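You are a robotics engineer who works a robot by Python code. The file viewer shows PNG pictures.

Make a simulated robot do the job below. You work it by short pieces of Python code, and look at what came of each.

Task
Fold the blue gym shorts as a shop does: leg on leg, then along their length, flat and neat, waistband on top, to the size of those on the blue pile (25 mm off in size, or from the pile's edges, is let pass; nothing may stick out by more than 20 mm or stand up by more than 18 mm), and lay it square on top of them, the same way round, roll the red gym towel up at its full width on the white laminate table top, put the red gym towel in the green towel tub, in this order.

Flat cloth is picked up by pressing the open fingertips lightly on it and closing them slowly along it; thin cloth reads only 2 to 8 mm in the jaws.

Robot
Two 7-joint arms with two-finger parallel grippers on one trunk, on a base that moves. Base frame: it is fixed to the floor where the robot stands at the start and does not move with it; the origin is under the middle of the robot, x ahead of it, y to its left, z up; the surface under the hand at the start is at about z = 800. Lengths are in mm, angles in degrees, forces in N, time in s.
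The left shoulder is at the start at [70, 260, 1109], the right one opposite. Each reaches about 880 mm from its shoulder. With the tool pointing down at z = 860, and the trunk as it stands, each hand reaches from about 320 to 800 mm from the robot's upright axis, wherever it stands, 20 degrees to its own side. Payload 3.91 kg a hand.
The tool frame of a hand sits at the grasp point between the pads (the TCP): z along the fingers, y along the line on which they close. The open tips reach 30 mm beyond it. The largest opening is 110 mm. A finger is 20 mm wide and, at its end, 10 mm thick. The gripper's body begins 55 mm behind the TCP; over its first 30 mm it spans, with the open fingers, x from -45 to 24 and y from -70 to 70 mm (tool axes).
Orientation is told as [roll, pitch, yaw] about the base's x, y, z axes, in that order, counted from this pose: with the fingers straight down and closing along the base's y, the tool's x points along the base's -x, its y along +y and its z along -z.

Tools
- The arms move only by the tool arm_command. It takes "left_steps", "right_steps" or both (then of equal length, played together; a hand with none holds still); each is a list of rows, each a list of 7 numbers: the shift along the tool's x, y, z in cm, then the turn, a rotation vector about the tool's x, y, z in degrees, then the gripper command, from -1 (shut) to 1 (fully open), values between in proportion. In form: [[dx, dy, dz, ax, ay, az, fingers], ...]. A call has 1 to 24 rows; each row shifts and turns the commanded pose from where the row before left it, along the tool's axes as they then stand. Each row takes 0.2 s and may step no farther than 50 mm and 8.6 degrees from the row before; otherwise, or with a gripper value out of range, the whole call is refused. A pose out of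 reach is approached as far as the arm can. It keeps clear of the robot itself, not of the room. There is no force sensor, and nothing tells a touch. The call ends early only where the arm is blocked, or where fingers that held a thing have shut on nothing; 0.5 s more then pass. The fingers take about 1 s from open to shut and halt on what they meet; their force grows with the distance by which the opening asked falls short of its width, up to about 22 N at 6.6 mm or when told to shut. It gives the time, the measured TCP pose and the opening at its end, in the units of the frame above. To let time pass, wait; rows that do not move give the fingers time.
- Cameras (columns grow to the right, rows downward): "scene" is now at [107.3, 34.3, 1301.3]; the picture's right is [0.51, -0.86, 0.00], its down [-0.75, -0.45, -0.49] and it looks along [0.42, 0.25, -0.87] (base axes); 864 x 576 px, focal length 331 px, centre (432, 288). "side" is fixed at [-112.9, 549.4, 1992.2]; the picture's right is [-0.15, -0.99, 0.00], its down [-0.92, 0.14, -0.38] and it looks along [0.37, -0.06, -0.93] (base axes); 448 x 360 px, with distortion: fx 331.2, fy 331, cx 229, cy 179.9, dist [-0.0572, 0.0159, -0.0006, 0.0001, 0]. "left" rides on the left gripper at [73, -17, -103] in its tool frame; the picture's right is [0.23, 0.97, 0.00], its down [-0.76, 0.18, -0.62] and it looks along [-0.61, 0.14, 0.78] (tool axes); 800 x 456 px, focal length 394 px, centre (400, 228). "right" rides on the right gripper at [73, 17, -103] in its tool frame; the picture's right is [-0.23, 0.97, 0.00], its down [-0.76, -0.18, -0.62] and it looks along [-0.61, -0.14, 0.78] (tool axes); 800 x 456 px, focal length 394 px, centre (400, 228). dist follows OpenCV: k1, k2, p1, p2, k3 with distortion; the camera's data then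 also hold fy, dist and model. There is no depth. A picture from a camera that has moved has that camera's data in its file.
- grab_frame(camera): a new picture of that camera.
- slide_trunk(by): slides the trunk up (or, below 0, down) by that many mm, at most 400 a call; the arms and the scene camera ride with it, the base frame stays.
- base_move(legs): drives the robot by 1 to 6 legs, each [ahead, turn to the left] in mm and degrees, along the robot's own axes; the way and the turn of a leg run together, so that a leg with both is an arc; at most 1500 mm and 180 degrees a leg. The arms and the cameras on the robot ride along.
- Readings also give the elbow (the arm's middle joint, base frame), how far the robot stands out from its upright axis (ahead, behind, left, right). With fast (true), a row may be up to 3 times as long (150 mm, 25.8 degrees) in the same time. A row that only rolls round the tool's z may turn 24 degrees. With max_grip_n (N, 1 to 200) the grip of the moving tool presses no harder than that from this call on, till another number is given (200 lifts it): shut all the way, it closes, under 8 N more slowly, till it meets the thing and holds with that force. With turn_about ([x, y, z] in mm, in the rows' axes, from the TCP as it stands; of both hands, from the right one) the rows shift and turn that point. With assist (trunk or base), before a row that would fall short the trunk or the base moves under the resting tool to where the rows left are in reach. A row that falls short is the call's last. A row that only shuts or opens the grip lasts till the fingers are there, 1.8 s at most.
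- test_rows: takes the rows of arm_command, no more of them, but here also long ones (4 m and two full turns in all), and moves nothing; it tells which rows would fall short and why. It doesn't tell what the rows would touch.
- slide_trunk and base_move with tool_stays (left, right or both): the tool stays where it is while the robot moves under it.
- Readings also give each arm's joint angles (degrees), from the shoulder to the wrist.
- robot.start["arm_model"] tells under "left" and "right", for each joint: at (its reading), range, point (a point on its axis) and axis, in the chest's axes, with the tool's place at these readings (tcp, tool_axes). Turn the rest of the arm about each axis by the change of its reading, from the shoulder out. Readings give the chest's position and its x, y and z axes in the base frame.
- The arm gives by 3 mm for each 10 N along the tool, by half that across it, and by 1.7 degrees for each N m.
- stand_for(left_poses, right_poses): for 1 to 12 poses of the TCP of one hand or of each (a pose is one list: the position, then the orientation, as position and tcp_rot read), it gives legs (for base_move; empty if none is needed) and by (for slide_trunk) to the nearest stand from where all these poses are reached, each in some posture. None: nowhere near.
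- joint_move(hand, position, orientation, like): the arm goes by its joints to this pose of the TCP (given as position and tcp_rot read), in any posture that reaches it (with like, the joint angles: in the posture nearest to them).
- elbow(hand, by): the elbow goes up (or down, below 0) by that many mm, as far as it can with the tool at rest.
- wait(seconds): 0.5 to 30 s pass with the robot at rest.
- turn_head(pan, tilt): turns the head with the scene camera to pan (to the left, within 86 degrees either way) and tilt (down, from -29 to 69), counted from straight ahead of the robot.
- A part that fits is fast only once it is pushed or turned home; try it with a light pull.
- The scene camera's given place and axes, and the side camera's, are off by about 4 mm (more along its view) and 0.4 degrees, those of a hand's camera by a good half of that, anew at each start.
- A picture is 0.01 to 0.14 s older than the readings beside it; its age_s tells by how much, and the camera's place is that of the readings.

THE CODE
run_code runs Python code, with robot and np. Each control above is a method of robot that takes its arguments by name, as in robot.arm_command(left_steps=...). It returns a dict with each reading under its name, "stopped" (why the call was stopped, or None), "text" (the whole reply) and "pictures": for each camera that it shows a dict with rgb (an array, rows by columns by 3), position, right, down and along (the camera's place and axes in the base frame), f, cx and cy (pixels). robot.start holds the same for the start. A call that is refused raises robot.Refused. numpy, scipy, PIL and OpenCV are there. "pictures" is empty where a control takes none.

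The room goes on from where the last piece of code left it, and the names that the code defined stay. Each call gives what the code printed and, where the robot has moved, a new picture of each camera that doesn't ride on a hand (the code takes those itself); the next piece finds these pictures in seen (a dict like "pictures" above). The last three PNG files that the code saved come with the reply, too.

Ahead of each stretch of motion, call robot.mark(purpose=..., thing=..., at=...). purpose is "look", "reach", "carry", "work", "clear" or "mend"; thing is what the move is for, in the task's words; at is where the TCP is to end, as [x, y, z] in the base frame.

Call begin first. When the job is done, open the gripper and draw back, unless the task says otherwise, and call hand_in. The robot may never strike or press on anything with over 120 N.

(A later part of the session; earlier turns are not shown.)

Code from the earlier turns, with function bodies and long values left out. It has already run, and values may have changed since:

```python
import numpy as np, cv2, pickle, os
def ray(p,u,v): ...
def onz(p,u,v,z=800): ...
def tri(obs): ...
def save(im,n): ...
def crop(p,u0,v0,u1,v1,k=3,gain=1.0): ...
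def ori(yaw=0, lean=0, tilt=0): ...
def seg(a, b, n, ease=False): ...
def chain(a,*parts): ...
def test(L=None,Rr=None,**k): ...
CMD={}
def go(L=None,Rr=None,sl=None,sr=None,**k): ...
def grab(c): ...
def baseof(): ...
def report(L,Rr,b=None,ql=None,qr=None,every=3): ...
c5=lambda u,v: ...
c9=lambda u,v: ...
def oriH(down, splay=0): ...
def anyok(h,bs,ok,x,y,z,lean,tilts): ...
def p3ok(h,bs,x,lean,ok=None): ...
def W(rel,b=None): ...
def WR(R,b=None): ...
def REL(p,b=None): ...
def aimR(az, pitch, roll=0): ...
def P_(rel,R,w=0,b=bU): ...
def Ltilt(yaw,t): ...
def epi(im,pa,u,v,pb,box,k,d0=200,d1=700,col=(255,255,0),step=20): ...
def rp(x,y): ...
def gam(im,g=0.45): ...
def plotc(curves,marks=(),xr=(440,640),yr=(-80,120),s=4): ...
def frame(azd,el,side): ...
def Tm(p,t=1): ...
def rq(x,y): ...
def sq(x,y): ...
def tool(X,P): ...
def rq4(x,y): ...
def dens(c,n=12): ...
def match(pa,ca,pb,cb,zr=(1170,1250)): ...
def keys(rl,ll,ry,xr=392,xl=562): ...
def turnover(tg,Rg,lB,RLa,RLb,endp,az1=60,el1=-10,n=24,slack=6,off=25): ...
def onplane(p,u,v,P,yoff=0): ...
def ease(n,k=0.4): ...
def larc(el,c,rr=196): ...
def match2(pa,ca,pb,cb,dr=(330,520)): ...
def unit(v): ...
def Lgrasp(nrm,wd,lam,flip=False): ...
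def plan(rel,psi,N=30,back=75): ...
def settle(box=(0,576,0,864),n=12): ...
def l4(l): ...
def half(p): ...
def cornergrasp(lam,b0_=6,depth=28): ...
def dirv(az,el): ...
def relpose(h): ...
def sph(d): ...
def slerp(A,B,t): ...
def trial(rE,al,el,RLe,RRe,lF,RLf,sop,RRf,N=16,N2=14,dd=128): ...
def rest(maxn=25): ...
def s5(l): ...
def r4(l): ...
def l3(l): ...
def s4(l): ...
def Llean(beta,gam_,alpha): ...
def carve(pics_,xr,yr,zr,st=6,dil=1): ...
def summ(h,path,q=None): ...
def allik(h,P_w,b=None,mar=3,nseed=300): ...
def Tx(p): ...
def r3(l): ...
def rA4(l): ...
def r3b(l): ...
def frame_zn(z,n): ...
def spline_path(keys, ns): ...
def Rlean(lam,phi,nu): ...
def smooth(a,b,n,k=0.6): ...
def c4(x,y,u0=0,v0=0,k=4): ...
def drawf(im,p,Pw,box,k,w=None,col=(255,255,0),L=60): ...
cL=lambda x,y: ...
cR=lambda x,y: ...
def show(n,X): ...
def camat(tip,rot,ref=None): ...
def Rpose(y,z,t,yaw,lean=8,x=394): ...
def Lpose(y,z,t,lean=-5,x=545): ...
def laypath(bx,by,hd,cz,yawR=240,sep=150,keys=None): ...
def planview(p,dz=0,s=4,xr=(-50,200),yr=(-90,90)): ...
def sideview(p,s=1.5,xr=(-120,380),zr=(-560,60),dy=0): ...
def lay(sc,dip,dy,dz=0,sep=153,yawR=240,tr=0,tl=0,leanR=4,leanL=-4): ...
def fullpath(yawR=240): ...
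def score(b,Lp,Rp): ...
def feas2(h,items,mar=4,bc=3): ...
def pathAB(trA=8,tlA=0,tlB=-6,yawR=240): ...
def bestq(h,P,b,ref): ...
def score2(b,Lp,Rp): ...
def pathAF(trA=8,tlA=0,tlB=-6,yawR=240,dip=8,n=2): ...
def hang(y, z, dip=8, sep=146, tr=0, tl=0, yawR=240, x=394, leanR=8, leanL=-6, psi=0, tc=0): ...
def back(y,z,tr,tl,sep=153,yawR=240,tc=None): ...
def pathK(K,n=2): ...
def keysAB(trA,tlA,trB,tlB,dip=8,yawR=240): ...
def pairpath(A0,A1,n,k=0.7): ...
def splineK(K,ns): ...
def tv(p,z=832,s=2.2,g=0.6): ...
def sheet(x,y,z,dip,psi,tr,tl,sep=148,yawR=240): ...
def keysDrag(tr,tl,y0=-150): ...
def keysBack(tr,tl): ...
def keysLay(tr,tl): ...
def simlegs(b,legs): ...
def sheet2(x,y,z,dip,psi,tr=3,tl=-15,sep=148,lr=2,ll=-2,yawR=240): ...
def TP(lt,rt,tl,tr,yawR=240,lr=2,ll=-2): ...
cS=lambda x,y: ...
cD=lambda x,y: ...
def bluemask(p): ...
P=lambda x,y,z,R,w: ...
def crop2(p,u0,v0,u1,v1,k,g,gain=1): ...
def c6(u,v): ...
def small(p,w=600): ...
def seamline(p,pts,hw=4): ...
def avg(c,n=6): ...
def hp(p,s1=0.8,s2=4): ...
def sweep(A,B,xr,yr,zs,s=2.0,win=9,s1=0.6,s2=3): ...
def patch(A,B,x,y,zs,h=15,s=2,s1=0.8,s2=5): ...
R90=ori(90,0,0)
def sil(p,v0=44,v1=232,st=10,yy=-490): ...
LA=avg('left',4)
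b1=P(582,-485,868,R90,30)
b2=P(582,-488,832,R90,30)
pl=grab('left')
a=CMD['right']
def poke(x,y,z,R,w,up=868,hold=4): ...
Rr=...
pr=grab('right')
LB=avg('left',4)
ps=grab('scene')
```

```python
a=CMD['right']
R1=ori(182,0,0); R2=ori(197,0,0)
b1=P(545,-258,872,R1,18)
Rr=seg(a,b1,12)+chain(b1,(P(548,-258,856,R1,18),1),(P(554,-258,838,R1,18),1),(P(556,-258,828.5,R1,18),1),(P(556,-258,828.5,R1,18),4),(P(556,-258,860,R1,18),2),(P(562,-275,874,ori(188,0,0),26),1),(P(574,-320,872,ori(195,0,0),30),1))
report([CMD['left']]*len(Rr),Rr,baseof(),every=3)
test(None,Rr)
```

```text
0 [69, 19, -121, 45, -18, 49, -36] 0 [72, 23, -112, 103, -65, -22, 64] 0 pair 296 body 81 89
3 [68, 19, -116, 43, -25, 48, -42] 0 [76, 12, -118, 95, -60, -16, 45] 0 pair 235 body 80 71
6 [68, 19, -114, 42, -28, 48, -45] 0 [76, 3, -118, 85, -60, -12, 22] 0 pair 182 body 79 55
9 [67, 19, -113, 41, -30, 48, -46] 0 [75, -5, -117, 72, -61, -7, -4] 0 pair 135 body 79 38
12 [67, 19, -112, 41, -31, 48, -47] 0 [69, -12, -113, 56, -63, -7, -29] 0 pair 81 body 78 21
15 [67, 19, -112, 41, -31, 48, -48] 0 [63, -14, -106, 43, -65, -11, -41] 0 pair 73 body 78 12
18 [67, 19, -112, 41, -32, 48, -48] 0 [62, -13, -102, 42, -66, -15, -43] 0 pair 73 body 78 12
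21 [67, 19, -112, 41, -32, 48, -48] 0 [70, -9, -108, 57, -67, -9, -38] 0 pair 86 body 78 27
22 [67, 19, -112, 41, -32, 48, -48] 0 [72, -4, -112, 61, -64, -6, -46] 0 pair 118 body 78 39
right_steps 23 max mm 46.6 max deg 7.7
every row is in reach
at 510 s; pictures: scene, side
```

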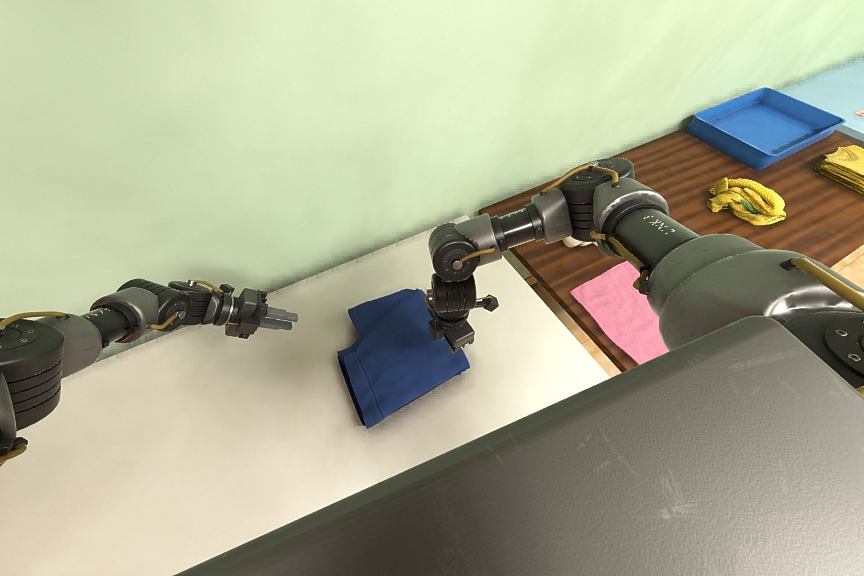

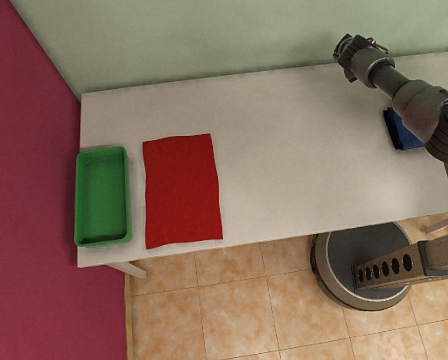

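```python
robot.mark(purpose='work',thing='blue gym shorts',at=[556,-258,859])
r=go(None,Rr,sr=a)
V3=avg('right',8); LB=avg('left',4); ps=grab('scene')
save(gam(V3['rgb'].astype(np.uint8),0.7),'r.png'); save(crop2(LB,340,0,640,300,4,0.7),'b.png')
```

```text
right tip - aim [ 0.2  0.8 -0.8]
t 515.6 stopped None base [60.7, -236.6, -6.9] chest z 1398.6
  left tip [ 674.6 -171.   890.3] rot [45.5, -6.9, 172.9] w 19.8 q [69.8, 18.7, -124.3, 44.5, -13.7, 49.1, -32.2]
  right tip [ 574.2 -319.2  871.2] rot [-0.1, -0.3, -165.1] w 30.1 q [75.2, -5.1, -119.0, 61.0, -59.1, 0.0, -42.0]
at 516 s; pictures: scene, side, r.png, b.png
```

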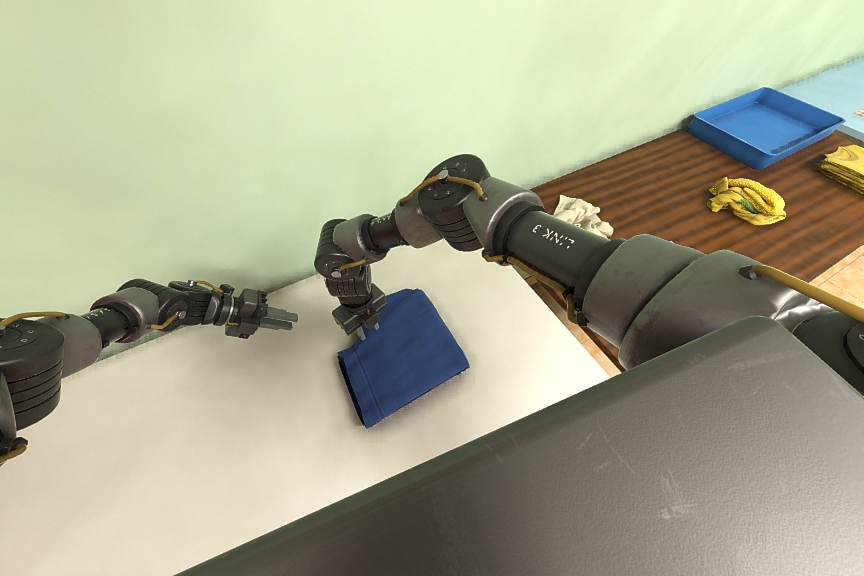

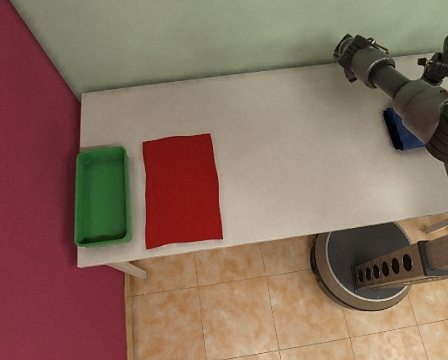

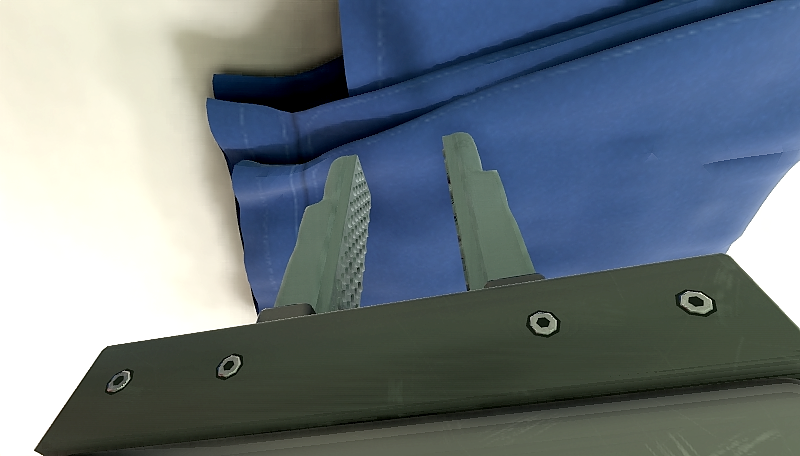

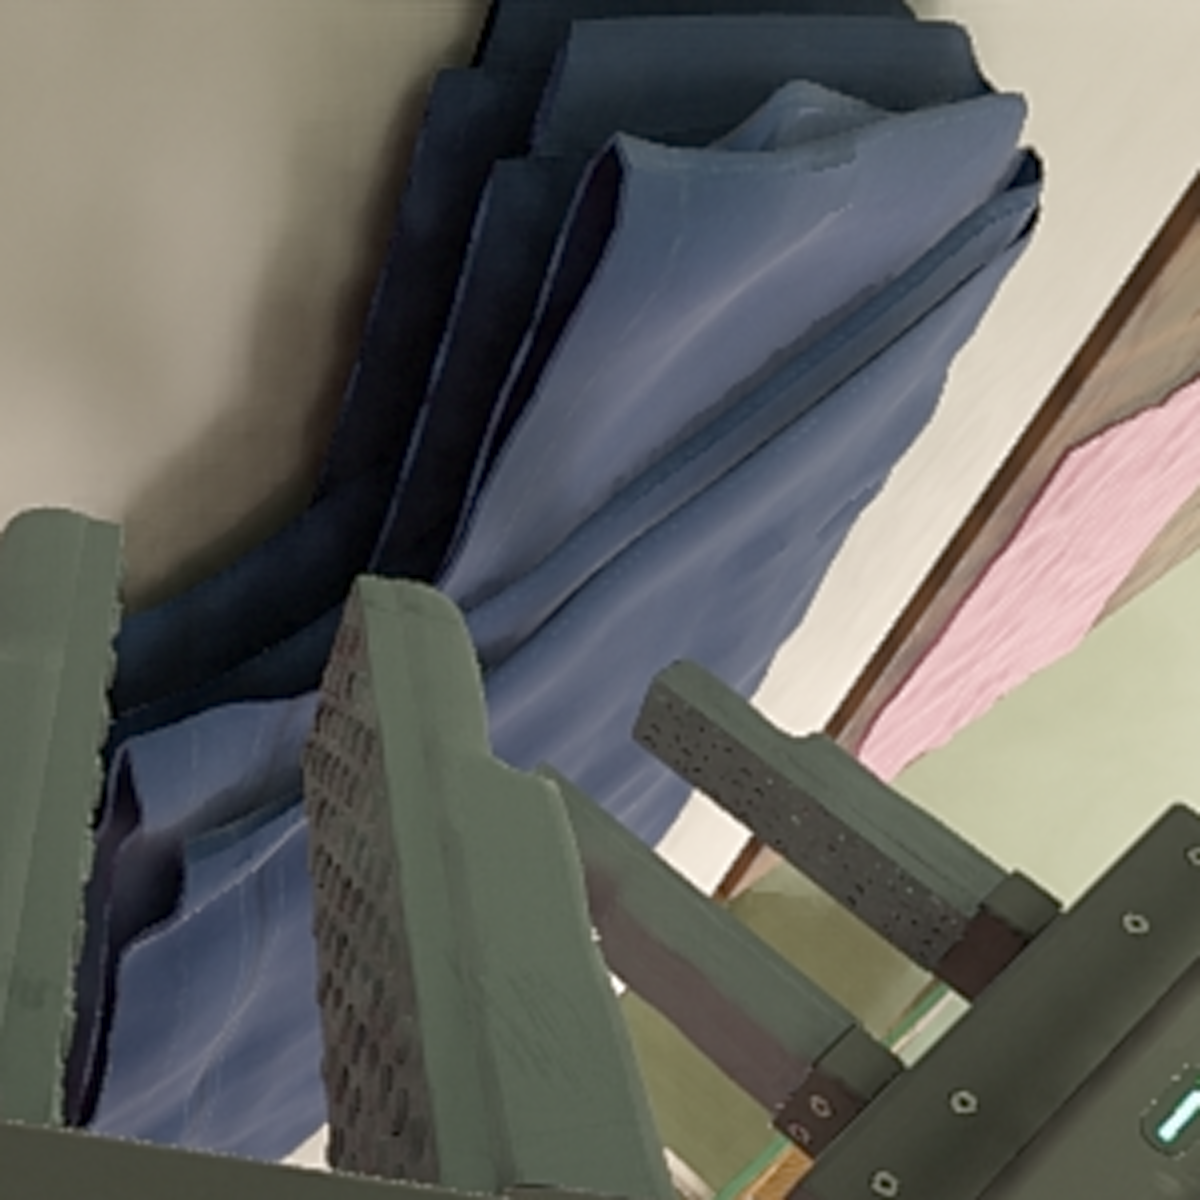

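```python
for u,v in [(240,163),(305,162),(380,133),(480,92),(600,52),(700,20)]: print(onz(V3,u,v,846).round(0))
a=CMD['right']
Rr=chain(a,(P(578,-325,856,R2,30),1),(P(583,-326,839,R2,30),1),(P(584,-326,831,R2,30),1),(P(584,-326,831,R2,30),3),(P(584,-326,860,R2,30),2),(P(590,-350,872,R2,30),1),(P(600,-395,870,R2,30),1),
  (P(603,-402,856,R2,30),1),(P(606,-403,839,R2,30),1),(P(607,-403,831.5,R2,30),1),(P(607,-403,831.5,R2,30),3),(P(607,-403,862,R2,30),2),(P(612,-395,900,ori(192,0,0),30),1),(P(618,-385,915,ori(188,0,0),30),1))
test(None,Rr)
r=go(None,Rr,sr=a)
V1=avg('right',12); LB=avg('left',4); ps=grab('scene')
save(gam(V1['rgb'].astype(np.uint8),0.7),'r.png'); save(crop2(LB,340,0,640,300,4,0.7),'b.png')
```

```text
[ 559. -248.  846.]
[ 561. -277.  846.]
[ 576. -311.  846.]
[ 595. -351.  846.]
[ 611. -394.  846.]
[ 623. -426.  846.]
right_steps 20 max mm 46.1 max deg 5.0
every row is in reach
right tip - aim [-0.1  1.6 -1.2]
t 520.8 stopped None base [60.7, -236.6, -6.9] chest z 1398.9
  left tip [ 674.7 -171.6  890.3] rot [45.5, -6.9, 172.9] w 19.8 q [69.7, 18.6, -124.3, 44.4, -13.7, 49.1, -32.3]
  right tip [ 617.9 -383.4  913.8] rot [0.0, 0.0, -171.8] w 30.1 q [80.4, 1.2, -117.8, 60.6, -60.8, 4.7, -42.1]
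at 521 s; pictures: scene, side, r.png, b.png
```

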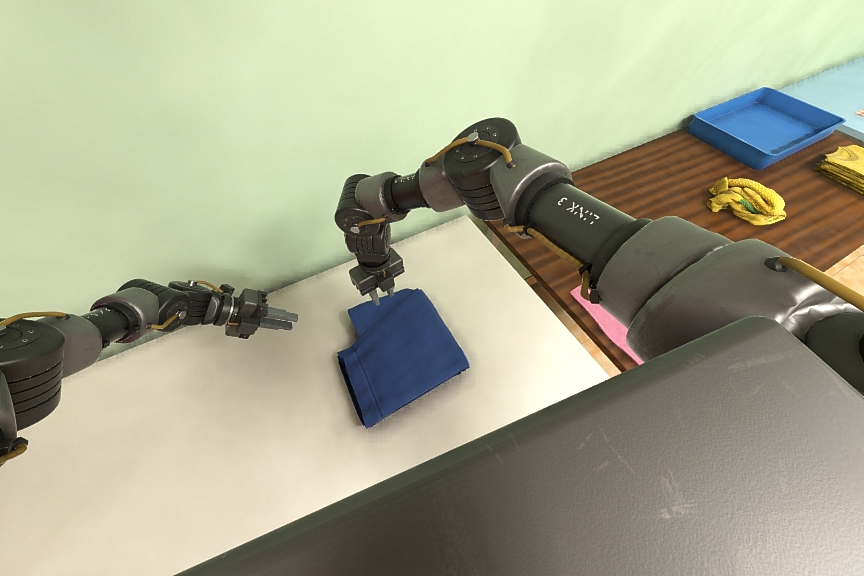

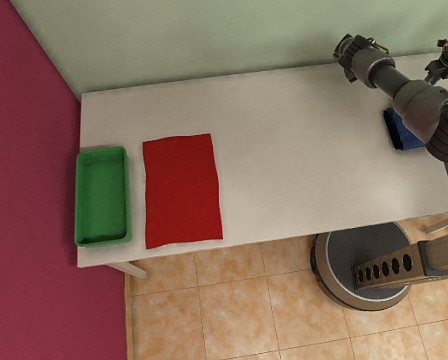

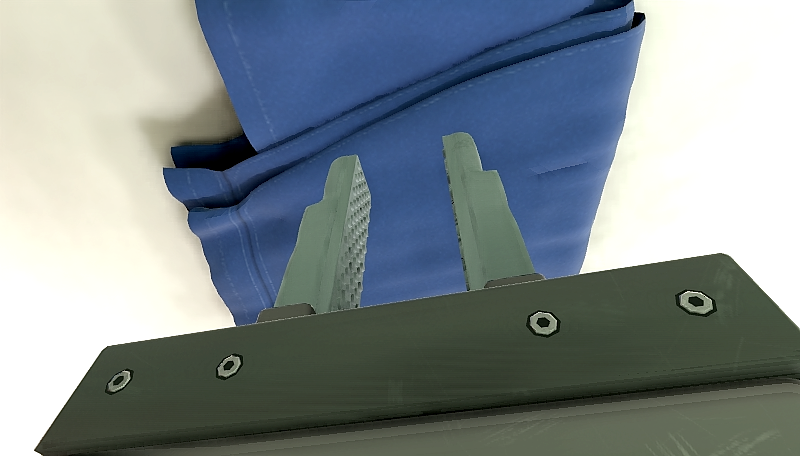

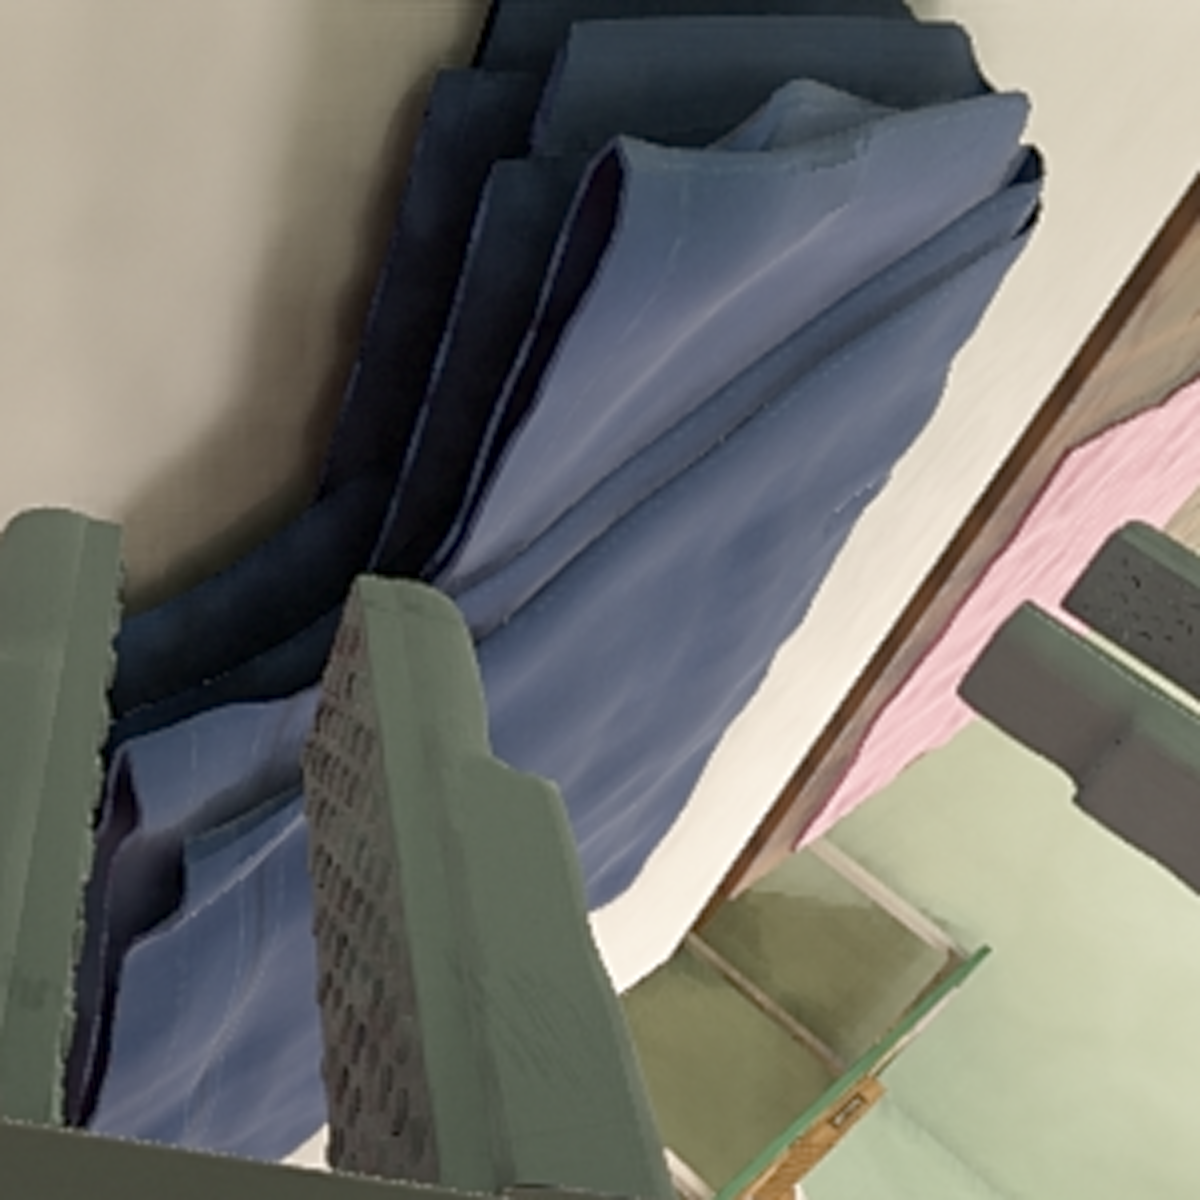

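```python
a=CMD['right']
for ln in (0,5,10,15):
    print(ln,feas2('right',[(np.array([664,-332,830.]),ori(186,ln,0),baseof())]))
R3=ori(186,10,0)
Rr=seg(a,P(655,-335,900,R3,30),3,ease=True)
R_all=Rr+seg(Rr[-1],P(664,-332,830,R3,30),3)
report([CMD['left']]*len(R_all),R_all,baseof(),every=1)
test(None,R_all)
```

```text
0 [False]
5 [False]
10 [ True]
15 [ True]
0 [69, 19, -121, 45, -18, 49, -36] 0 [79, 0, -117, 60, -60, 1, -41] 0 pair 158 body 81 50
1 [69, 19, -119, 44, -21, 48, -39] 0 [78, -2, -115, 57, -59, -3, -41] 0 pair 135 body 80 45
2 [68, 19, -118, 44, -23, 48, -41] 0 [76, -4, -114, 54, -58, -7, -41] 0 pair 119 body 80 40
3 [68, 19, -116, 43, -25, 48, -42] 0 [73, -6, -113, 48, -57, -7, -46] 0 pair 114 body 80 35
4 [68, 19, -115, 43, -27, 48, -43] 0 [69, -8, -112, 39, -55, -7, -52] 0 pair 105 body 79 28
5 [68, 19, -115, 42, -28, 48, -44] 0 [66, -13, -115, 28, -52, -2, -56] 0 pair 99 body 79 16
right_steps 6 max mm 24.9 max deg 4.2
every row is in reach
at 521 s; pictures: scene, side
```

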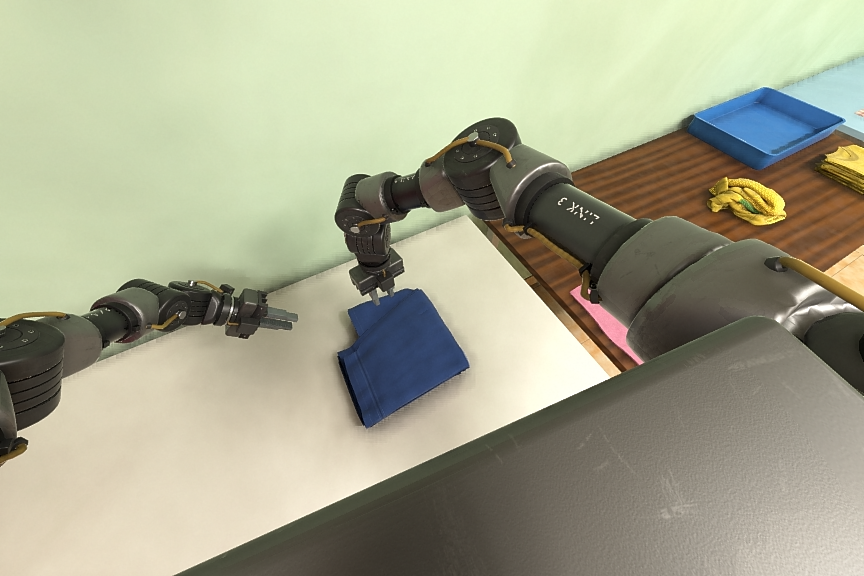

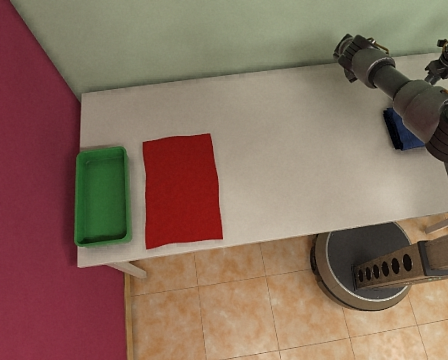

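```python
robot.mark(purpose='reach',thing='blue gym shorts',at=[650,-335,930])
r=go(None,Rr,sr=a)
V2=avg('right',12)
def hmap(A,B,xr=(480,700),yr=(-520,-220),thr=0.45):
    xs,ys,Z,C=sweep(A,B,xr,yr,np.arange(826,864,0.5),win=4)
    print('     ',' '.join('%4d'%y for y in ys[10::24]))
    for i in range(10,len(xs),20):
        print('%4d '%xs[i],' '.join(('%4d'%round(Z[i,j]-800) if C[i,j]>thr else '   .') for j in range(10,len(ys),24)))
    im=cv2.applyColorMap(np.clip((Z-830)*255/30,0,255).astype(np.uint8),cv2.COLORMAP_JET)[...,::-1].copy(); im[C<thr]=0
    return cv2.resize(im,None,fx=1.5,fy=1.5)
save(hmap(V1,V2),'a.png'); save(gam(V2['rgb'].astype(np.uint8),0.7),'b.png')
zs=np.arange(780,825,0.5)
for x,y in [(630,-215),(600,-190),(570,-570),(520,-580),(640,-230)]: print(x,y,patch(V1,V2,x,y,zs,h=22,s2=8))
```

```text
right tip - aim [ 0.5  0.9 -1.1]
t 522.1 stopped None base [60.7, -236.6, -6.9] chest z 1398.9
  left tip [ 674.7 -171.6  890.4] rot [45.5, -6.9, 172.9] w 19.8 q [69.7, 18.6, -124.3, 44.4, -13.7, 49.1, -32.3]
  right tip [ 655.5 -334.1  898.9] rot [1.1, 9.9, -173.8] w 30.1 q [77.5, -5.2, -118.4, 53.9, -55.2, -3.3, -39.4]
      -225 -237 -249 -261 -273 -285 -297 -309 -321 -333 -345 -357 -369 -381 -393 -405 -417 -429 -441 -453 -465 -477 -489 -501 -513
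 695     .    .    .    .    .    .    .    .    .    .    .    .    .    .    .    .    .    .    .    .    .    .    .    .    .
 685     .    .    .    .    .    .    .    .    .    .    .    .    .    .    .    .    .    .    .    .    .    .    .    .    .
 675     .    .    .    .    .    .    .    .    .    .    .    .    .    .    .    .    .    .    .    .    .    .    .    .    .
 665     .    .    .    .    .    .    .   54   55   56   55   52   50   50    .    .    .    .    .    .    .    .    .    .    .
 655     .    .    .    .    .    .    .   54   54   54   52   51   48   48   48   46   46   46   46   44   42   43    .    .    .
 645     .    .    .    .    .    .    .    .   50   50   48    .    .   44   44   44   43   43   44   44   44   45   48    .    .
 635     .    .    .    .    .    .    .    .   48   47   45    .    .   43   42   42   42   44   48   50   50   51   50   42    .
 625     .    .    .    .    .    .    .    .   47   44   44    .    .    .   44   44   48   50   52   52   52   52   50   44    .
 615     .    .    .    .    .    .    .    .   44   44   43    .    .    .   47   48   52   52   53   52   52   52   50   44    .
 605     .    .    .    .    .    .    .    .   42   43   44   47    .    .   52   52   52   52   52   52   52   52   50   46    .
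 595     .    .    .    .    .    .    .   43   45   48   49   48    .    .    .   52    .   52   52   52   52   53   52   47    .
 585     .    .   40    .    .    .    .   46   46   48    .    .    .    .    .    .    .   52   52   53   53   54   52   44   26
 575     .   40   39    .    .    .    .   46   52   52    .    .    .    .    .    .    .    .   54   54   52   51   51   45    .
 565     .   36    .    .    .    .    .   50   50    .    .    .    .    .    .    .    .    .    .   52   50   49   44   42    .
 555     .    .    .    .    .    .    .   48    .    .    .    .    .    .    .    .    .    .    .    .    .    .    .    .    .
 545     .    .    .    .    .    .   40    .    .    .    .    .    .    .    .    .    .    .    .    .    .    .    .    .    .
 535     .    .    .    .    .    .    .    .    .    .    .    .    .    .    .    .    .    .    .    .    .    .    .    .    .
 525     .    .    .    .    .    .    .    .    .    .    .    .    .    .    .    .    .    .    .    .    .    .    .    .    .
 515     .    .    .    .    .    .    .    .    .    .    .    .    .    .    .    .    .    .    .    .    .    .    .    .    .
 505     .    .    .    .    .    .    .    .    .    .    .    .    .    .    .    .    .    .    .    .    .    .    .    .    .
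 495     .    .    .    .    .    .    .    .    .    .    .    .    .    .    .    .    .    .    .    .    .    .    .    .    .
 485     .    .    .    .    .    .    .    .    .    .    .    .    .    .    .    .    .    .    .    .    .    .    .    .    .
630 -215 (np.float64(820.0), np.float32(0.92))
600 -190 (np.float64(807.0), np.float32(0.94))
570 -570 (np.float64(805.5), np.float32(0.92))
520 -580 (np.float64(820.0), np.float32(0.15))
640 -230 (np.float64(813.5), np.float32(0.88))
at 522 s; pictures: scene, side, a.png, b.png
```

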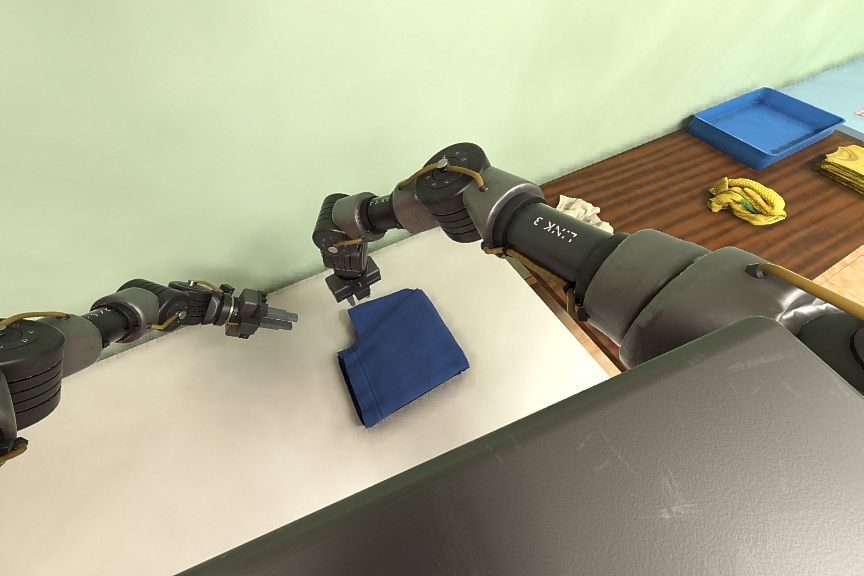

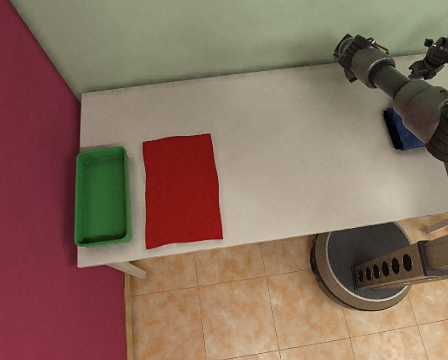

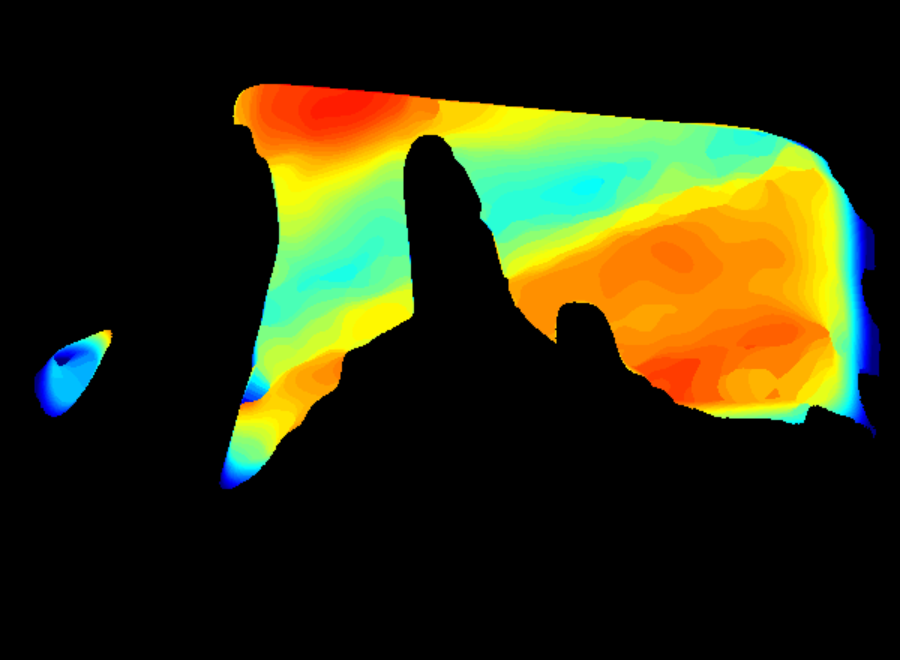

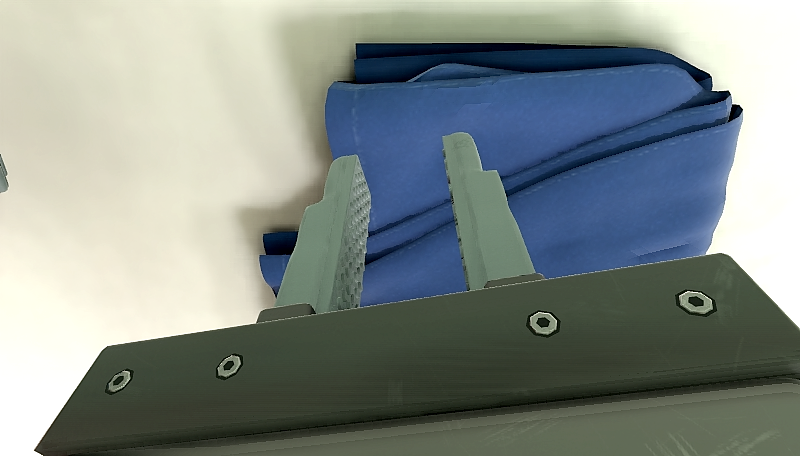

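```python
save(crop2(V2,310,30,570,130,5,0.5,1.5),'a.png')
LB=avg('left',16)
save(crop2(LB,470,0,610,70,9,0.5,1.8),'b.png')
for nm,(a1,b1) in {'lobe peak':((445,64),(540,20))}.items(): print(nm,tri([(V2,*a1),(LB,*b1)]))
```

```text
lobe peak (array([ 682.8, -359. ,  830.8]), [0.8, 0.8])
at 522 s; pictures: a.png, b.png
```

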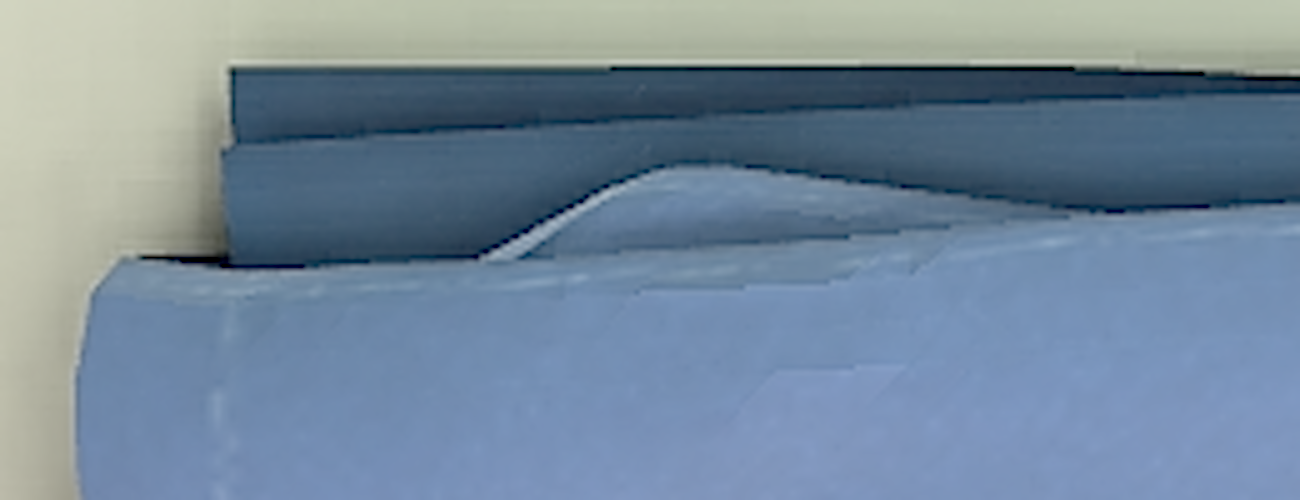

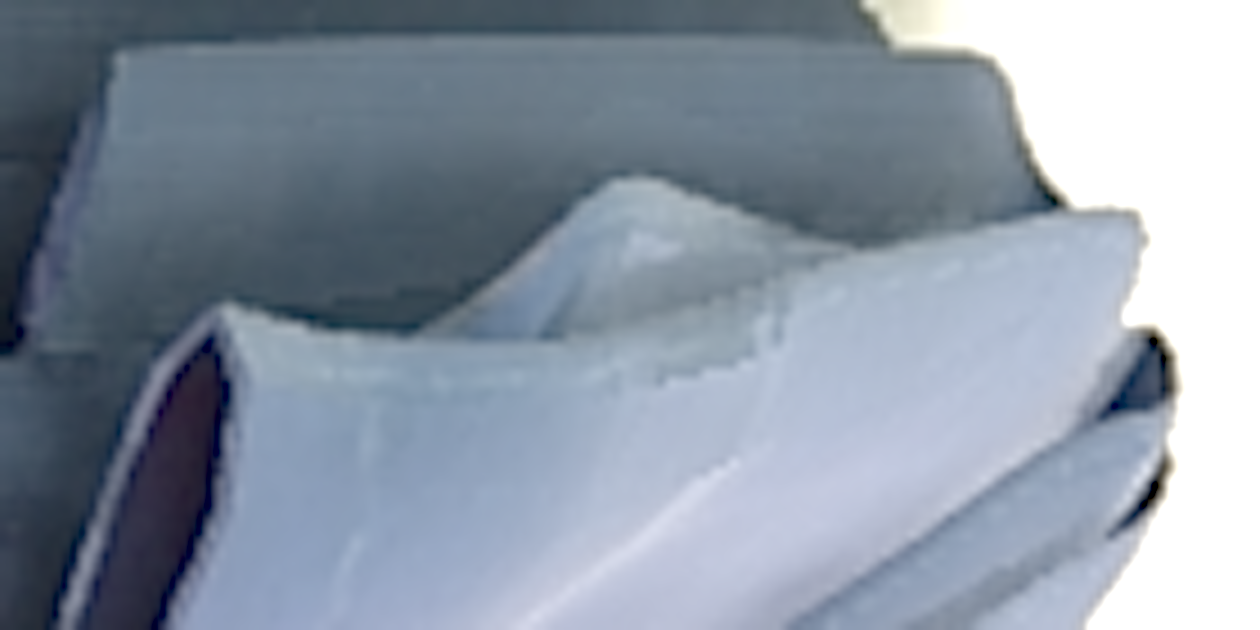

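```python
b=baseof()
for tl in (-55,-60,-65):
  for ln in (0,10,20):
    for yw in (180,):
        R_=ori(yw,ln,tl)
        print(tl,ln,yw,feas2('left',[(np.array(t,float),R_,b) for t in [(668,-280,846),(668,-319,846),(654,-324,885)]]), R_[:,2].round(2),R_[:,1].round(2))
# upper leg hem corner by stereo L + R
print(tri([(V2,310+135/5,30+258/5),(LB,470+222/9,305/9)]))
print(tri([(V2,310+222/5,30+150/5),(LB,470+118/9,52/9)]))
```

```text
-55 0 180 [ True  True  True] [ 0.   -0.82 -0.57] [-0.   -0.57  0.82]
-55 10 180 [ True  True  True] [ 0.17 -0.81 -0.56] [-0.   -0.57  0.82]
-55 20 180 [ True  True  True] [ 0.34 -0.77 -0.54] [-0.   -0.57  0.82]
-60 0 180 [ True False  True] [ 0.   -0.87 -0.5 ] [-0.   -0.5   0.87]
-60 10 180 [ True  True  True] [ 0.17 -0.85 -0.49] [-0.   -0.5   0.87]
-60 20 180 [ True  True  True] [ 0.34 -0.81 -0.47] [-0.   -0.5   0.87]
-65 0 180 [False False  True] [ 0.   -0.91 -0.42] [-0.   -0.42  0.91]
-65 10 180 [ True  True  True] [ 0.17 -0.89 -0.42] [-0.   -0.42  0.91]
-65 20 180 [ True  True  True] [ 0.34 -0.85 -0.4 ] [-0.   -0.42  0.91]
(array([ 680.9, -304.2,  832.4]), [0.5, 0.5])
(array([ 688.3, -312. ,  812.7]), [0.7, 0.7])
at 522 s; pictures: none, as the robot has not moved
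```

```python
RS=ori(180,8,-56); nS_=RS[:,1]; print(RS.round(2))
def EP(x,y,z,w=36,R_=None):
    R_=RS if R_ is None else R_
    return (np.array([x,y,z],float)+R_[:,1]*w/2,R_,w)
al=CMD['left']; a=CMD['right']
L=chain(al,(EP(668,-205,862,30,ori(180,-2,-50)),3),(EP(667,-262,838),3),(EP(667,-286,829.5),2))
Rr=chain(a,(P(648,-420,912,ori(182,2,0),30),3),(P(645,-445,908,ori(180,0,0),30),2),(P(645,-445,908,ori(180,0,0),30),3))
report(L,Rr,baseof(),every=1)
test(L,Rr)
```

```text
[[ 0.99 -0.    0.14]
 [ 0.12 -0.56 -0.82]
 [ 0.08  0.83 -0.55]]
0 [68, 20, -119, 48, -16, 44, -36] 0 [78, -1, -115, 56, -58, -3, -41] 0 pair 132 body 82 46
1 [65, 21, -114, 50, -17, 39, -38] 0 [78, 1, -114, 55, -60, 0, -43] 0 pair 148 body 82 52
2 [63, 21, -110, 52, -16, 35, -40] 0 [79, 4, -115, 55, -61, 3, -44] 0 pair 164 body 81 56
3 [60, 21, -106, 52, -15, 31, -41] 0 [79, 4, -115, 54, -61, 5, -44] 0 pair 161 body 78 58
4 [57, 20, -102, 52, -12, 27, -42] 0 [79, 5, -116, 53, -61, 6, -45] 0 pair 158 body 75 59
5 [53, 19, -99, 52, -10, 24, -44] 0 [79, 5, -116, 53, -61, 7, -44] 0 pair 145 body 70 59
6 [53, 17, -98, 50, -11, 24, -45] 0 [79, 5, -117, 53, -61, 7, -44] 0 pair 135 body 65 59
7 [52, 14, -97, 47, -11, 24, -46] 0 [79, 5, -117, 53, -61, 7, -44] 0 pair 126 body 60 59
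left_steps 8 max mm 20.4 max deg 3.9
right_steps 8 max mm 29.7 max deg 3.0
every row is in reach
at 522 s; pictures: scene, side
```

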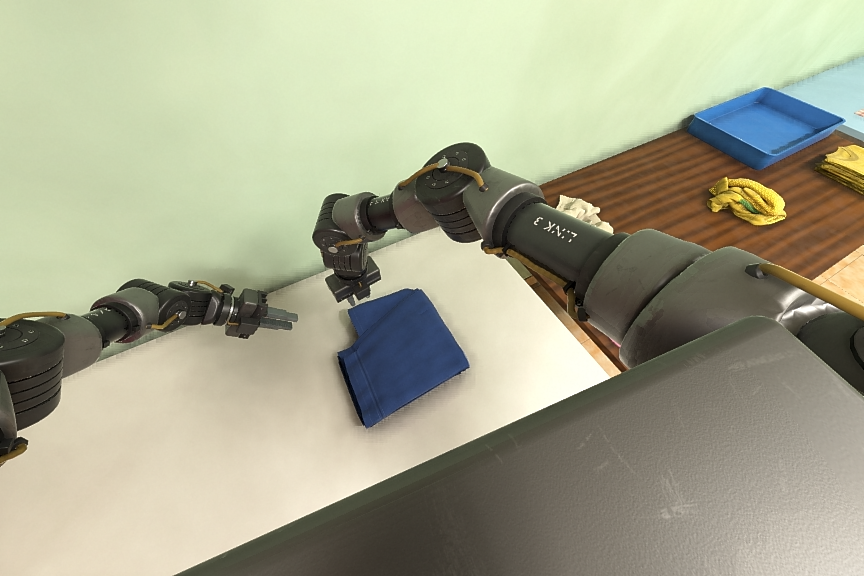

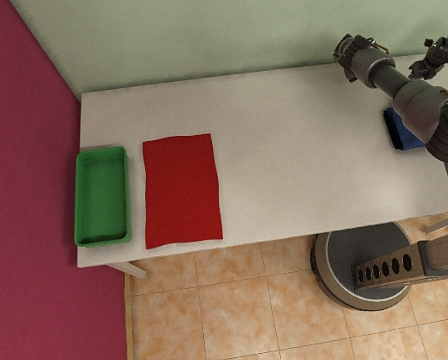

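```python
robot.mark(purpose='mend',thing='blue gym shorts',at=[662,-271,861])
r=go(L,Rr,sl=al,sr=a)
LB=avg('left',8); V2=avg('right',6)
save(crop2(LB,200,0,680,320,3,0.55,1.3),'a.png'); save(crop2(V2,0,0,400,300,3,0.6,1.0),'b.png')
```

```text
left tip - aim [-0.  -0.8  0.1]
right tip - aim [ 0.2  1.7 -0.7]
t 524.3 stopped None base [60.7, -236.6, -6.9] chest z 1398.9
  left tip [ 667.  -296.8  844.5] rot [56.3, 4.6, -173.5] w 37.0 q [55.5, 12.9, -110.0, 45.8, 0.2, 25.7, -33.8]
  right tip [ 645.2 -443.3  907.3] rot [0.1, 0.0, -179.7] w 30.1 q [79.2, 4.4, -118.0, 52.0, -60.4, 8.2, -44.8]
at 524 s; pictures: scene, side, a.png, b.png
```

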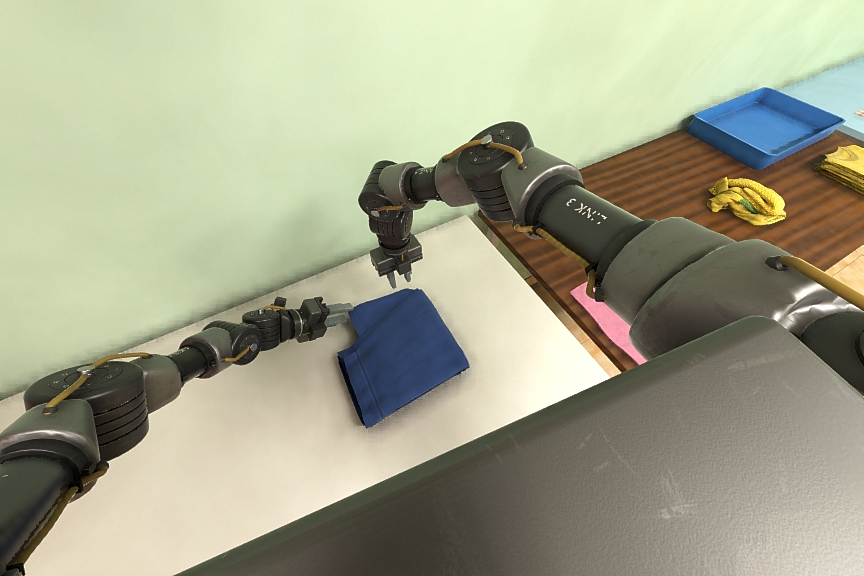

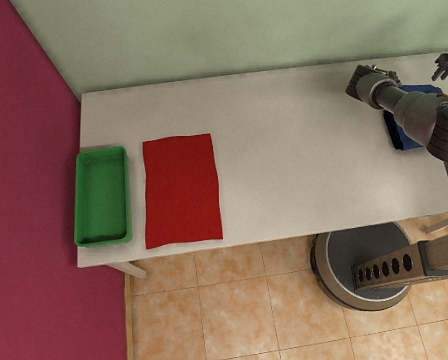

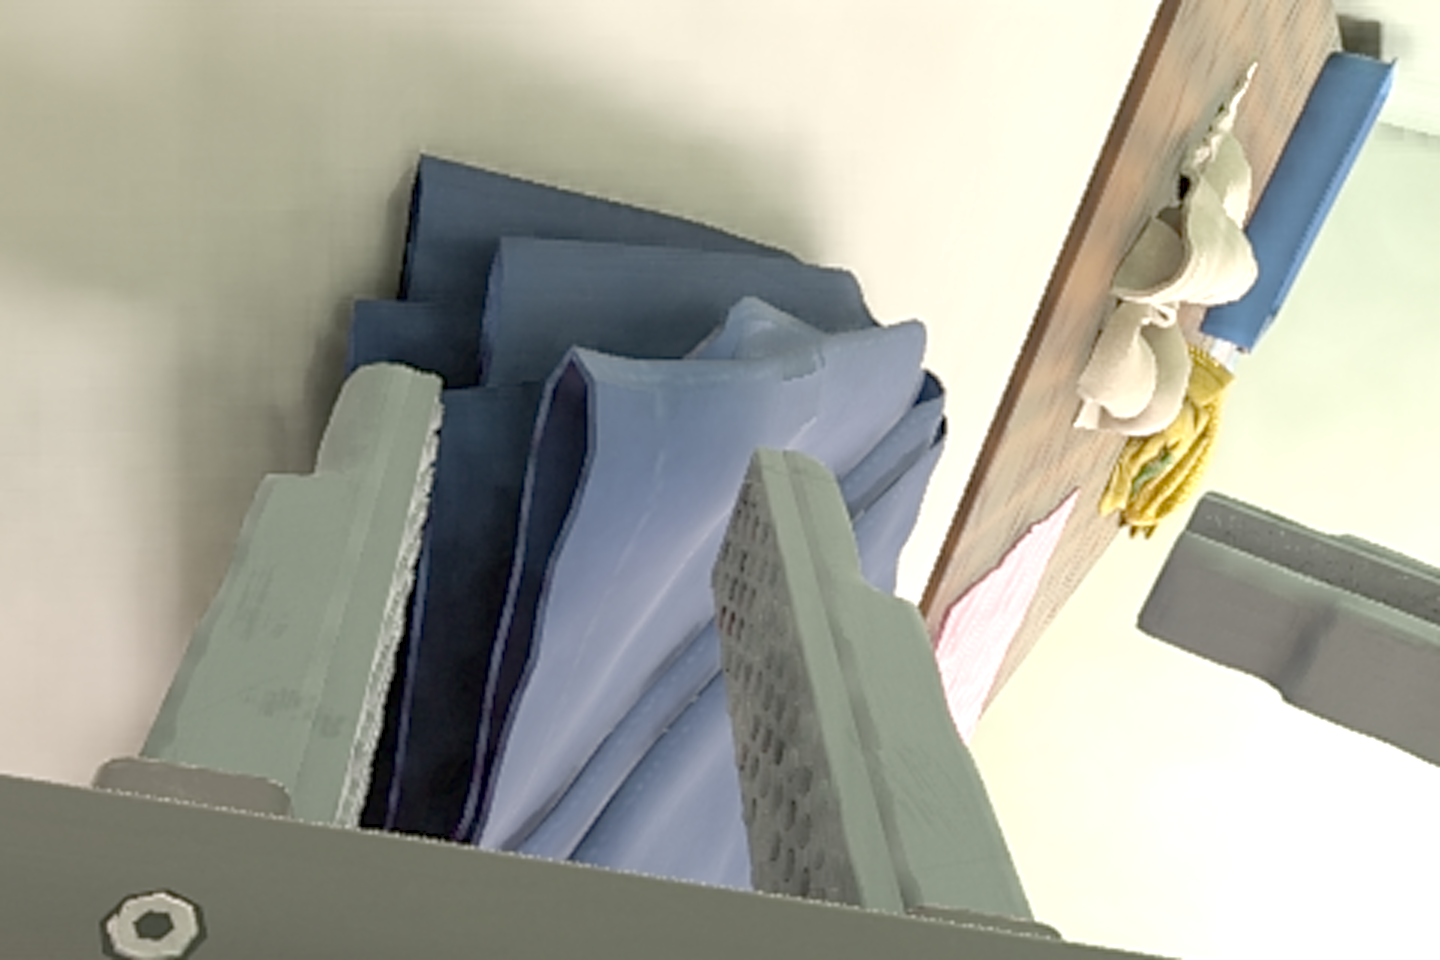

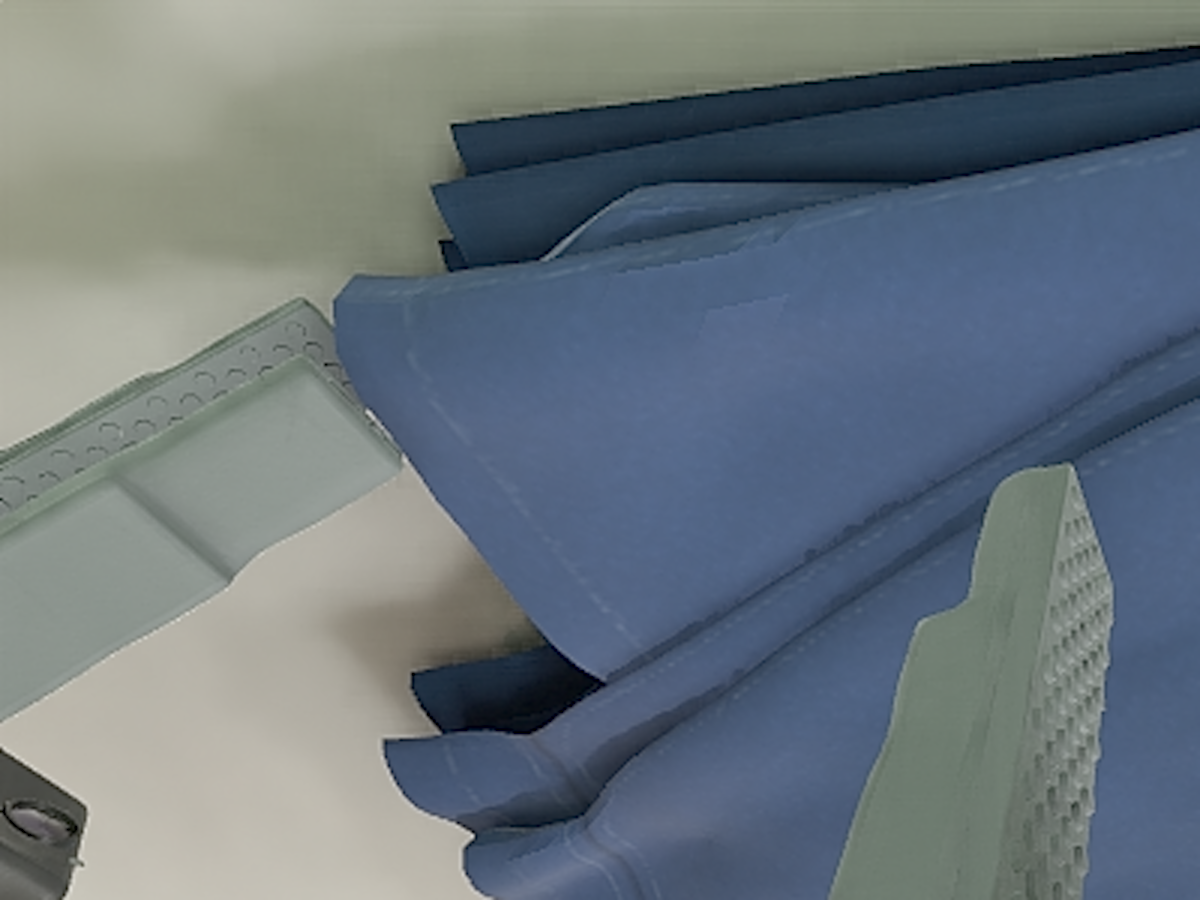

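```python
cl=lambda u,v:(LB,200+u/3,v/3); cr=lambda u,v:(V2,u/3,v/3)
print('finger',tri([cl(440,378),cr(303,298)]))
print('corner',tri([cl(577,348),cr(355,275)]))
print('lobe',tri([cl(748,297),cr(645,186)]))
print('pile c',tri([cl(502,238),cr(432,186)]), tri([cl(422,156),cr(452,125)]))
for u,v in [(548,385),(530,450),(515,560),(495,650),(480,760)]:
    o,d=ray(*cl(u,v)); print([ (o+d*(yy-o[1])/d[1]).round(1) for yy in (-299,-303)])
for u,v in [(595,400),(585,470),(552,560),(530,680)]:
    o,d=ray(*cl(u,v)); print('upper',[ (o+d*(yy-o[1])/d[1]).round(1) for yy in (-299,-303)])
```

```text
finger (array([ 677.7, -283.4,  826.9]), [0.0, 0.0])
corner (array([ 681.2, -301.2,  834.3]), [0.6, 0.6])
lobe (array([ 683.2, -356.6,  831.9]), [0.7, 0.7])
pile c (array([ 688.8, -309.9,  814.1]), [0.7, 0.7]) (array([ 695.5, -310.1,  798.6]), [0.6, 0.6])
[array([ 676.7, -299. ,  832.4]), array([ 675.3, -303. ,  830. ])]
[array([ 667.5, -299. ,  831.7]), array([ 665.9, -303. ,  829.3])]
[array([ 651.7, -299. ,  832.9]), array([ 649.6, -303. ,  830.5])]
[array([ 637. , -299. ,  832.7]), array([ 634.5, -303. ,  830.3])]
[array([ 618.1, -299. ,  834. ]), array([ 615. , -303. ,  831.7])]
upper [array([ 677.2, -299. ,  839.6]), array([ 675.9, -303. ,  837.4])]
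upper [array([ 668.1, -299. ,  840.4]), array([ 666.5, -303. ,  838.3])]
upper [array([ 654.2, -299. ,  838.6]), array([ 652.2, -303. ,  836.4])]
upper [array([ 635.3, -299. ,  839.4]), array([ 632.7, -303. ,  837.2])]
at 524 s; pictures: none, as the robot has not moved
```

```python
al=CMD['left']
L=chain(al,(EP(667,-304,830),3),(EP(667,-313,834.5),2),(EP(665,-317,844),2))
r=go(L,None,sl=al)
LB=avg('left',6); V2=avg('right',4)
save(crop2(LB,200,0,680,320,3,0.55,1.3),'a.png'); save(crop2(V2,0,0,400,300,3,0.6,1.0),'b.png')
```

```text
left tip - aim [-0.3 -1.   0.1]
t 526.2 stopped None base [60.7, -236.6, -6.9] chest z 1398.9
  left tip [ 664.7 -328.   859.1] rot [56.2, 4.6, -173.5] w 37.0 q [56.9, 11.0, -109.3, 48.0, -1.5, 22.1, -33.0]
  right tip [ 645.1 -443.5  907.2] rot [0.1, 0.0, -179.7] w 30.1 q [79.2, 4.4, -118.0, 52.0, -60.4, 8.2, -44.8]
at 526 s; pictures: scene, side, a.png, b.png
```

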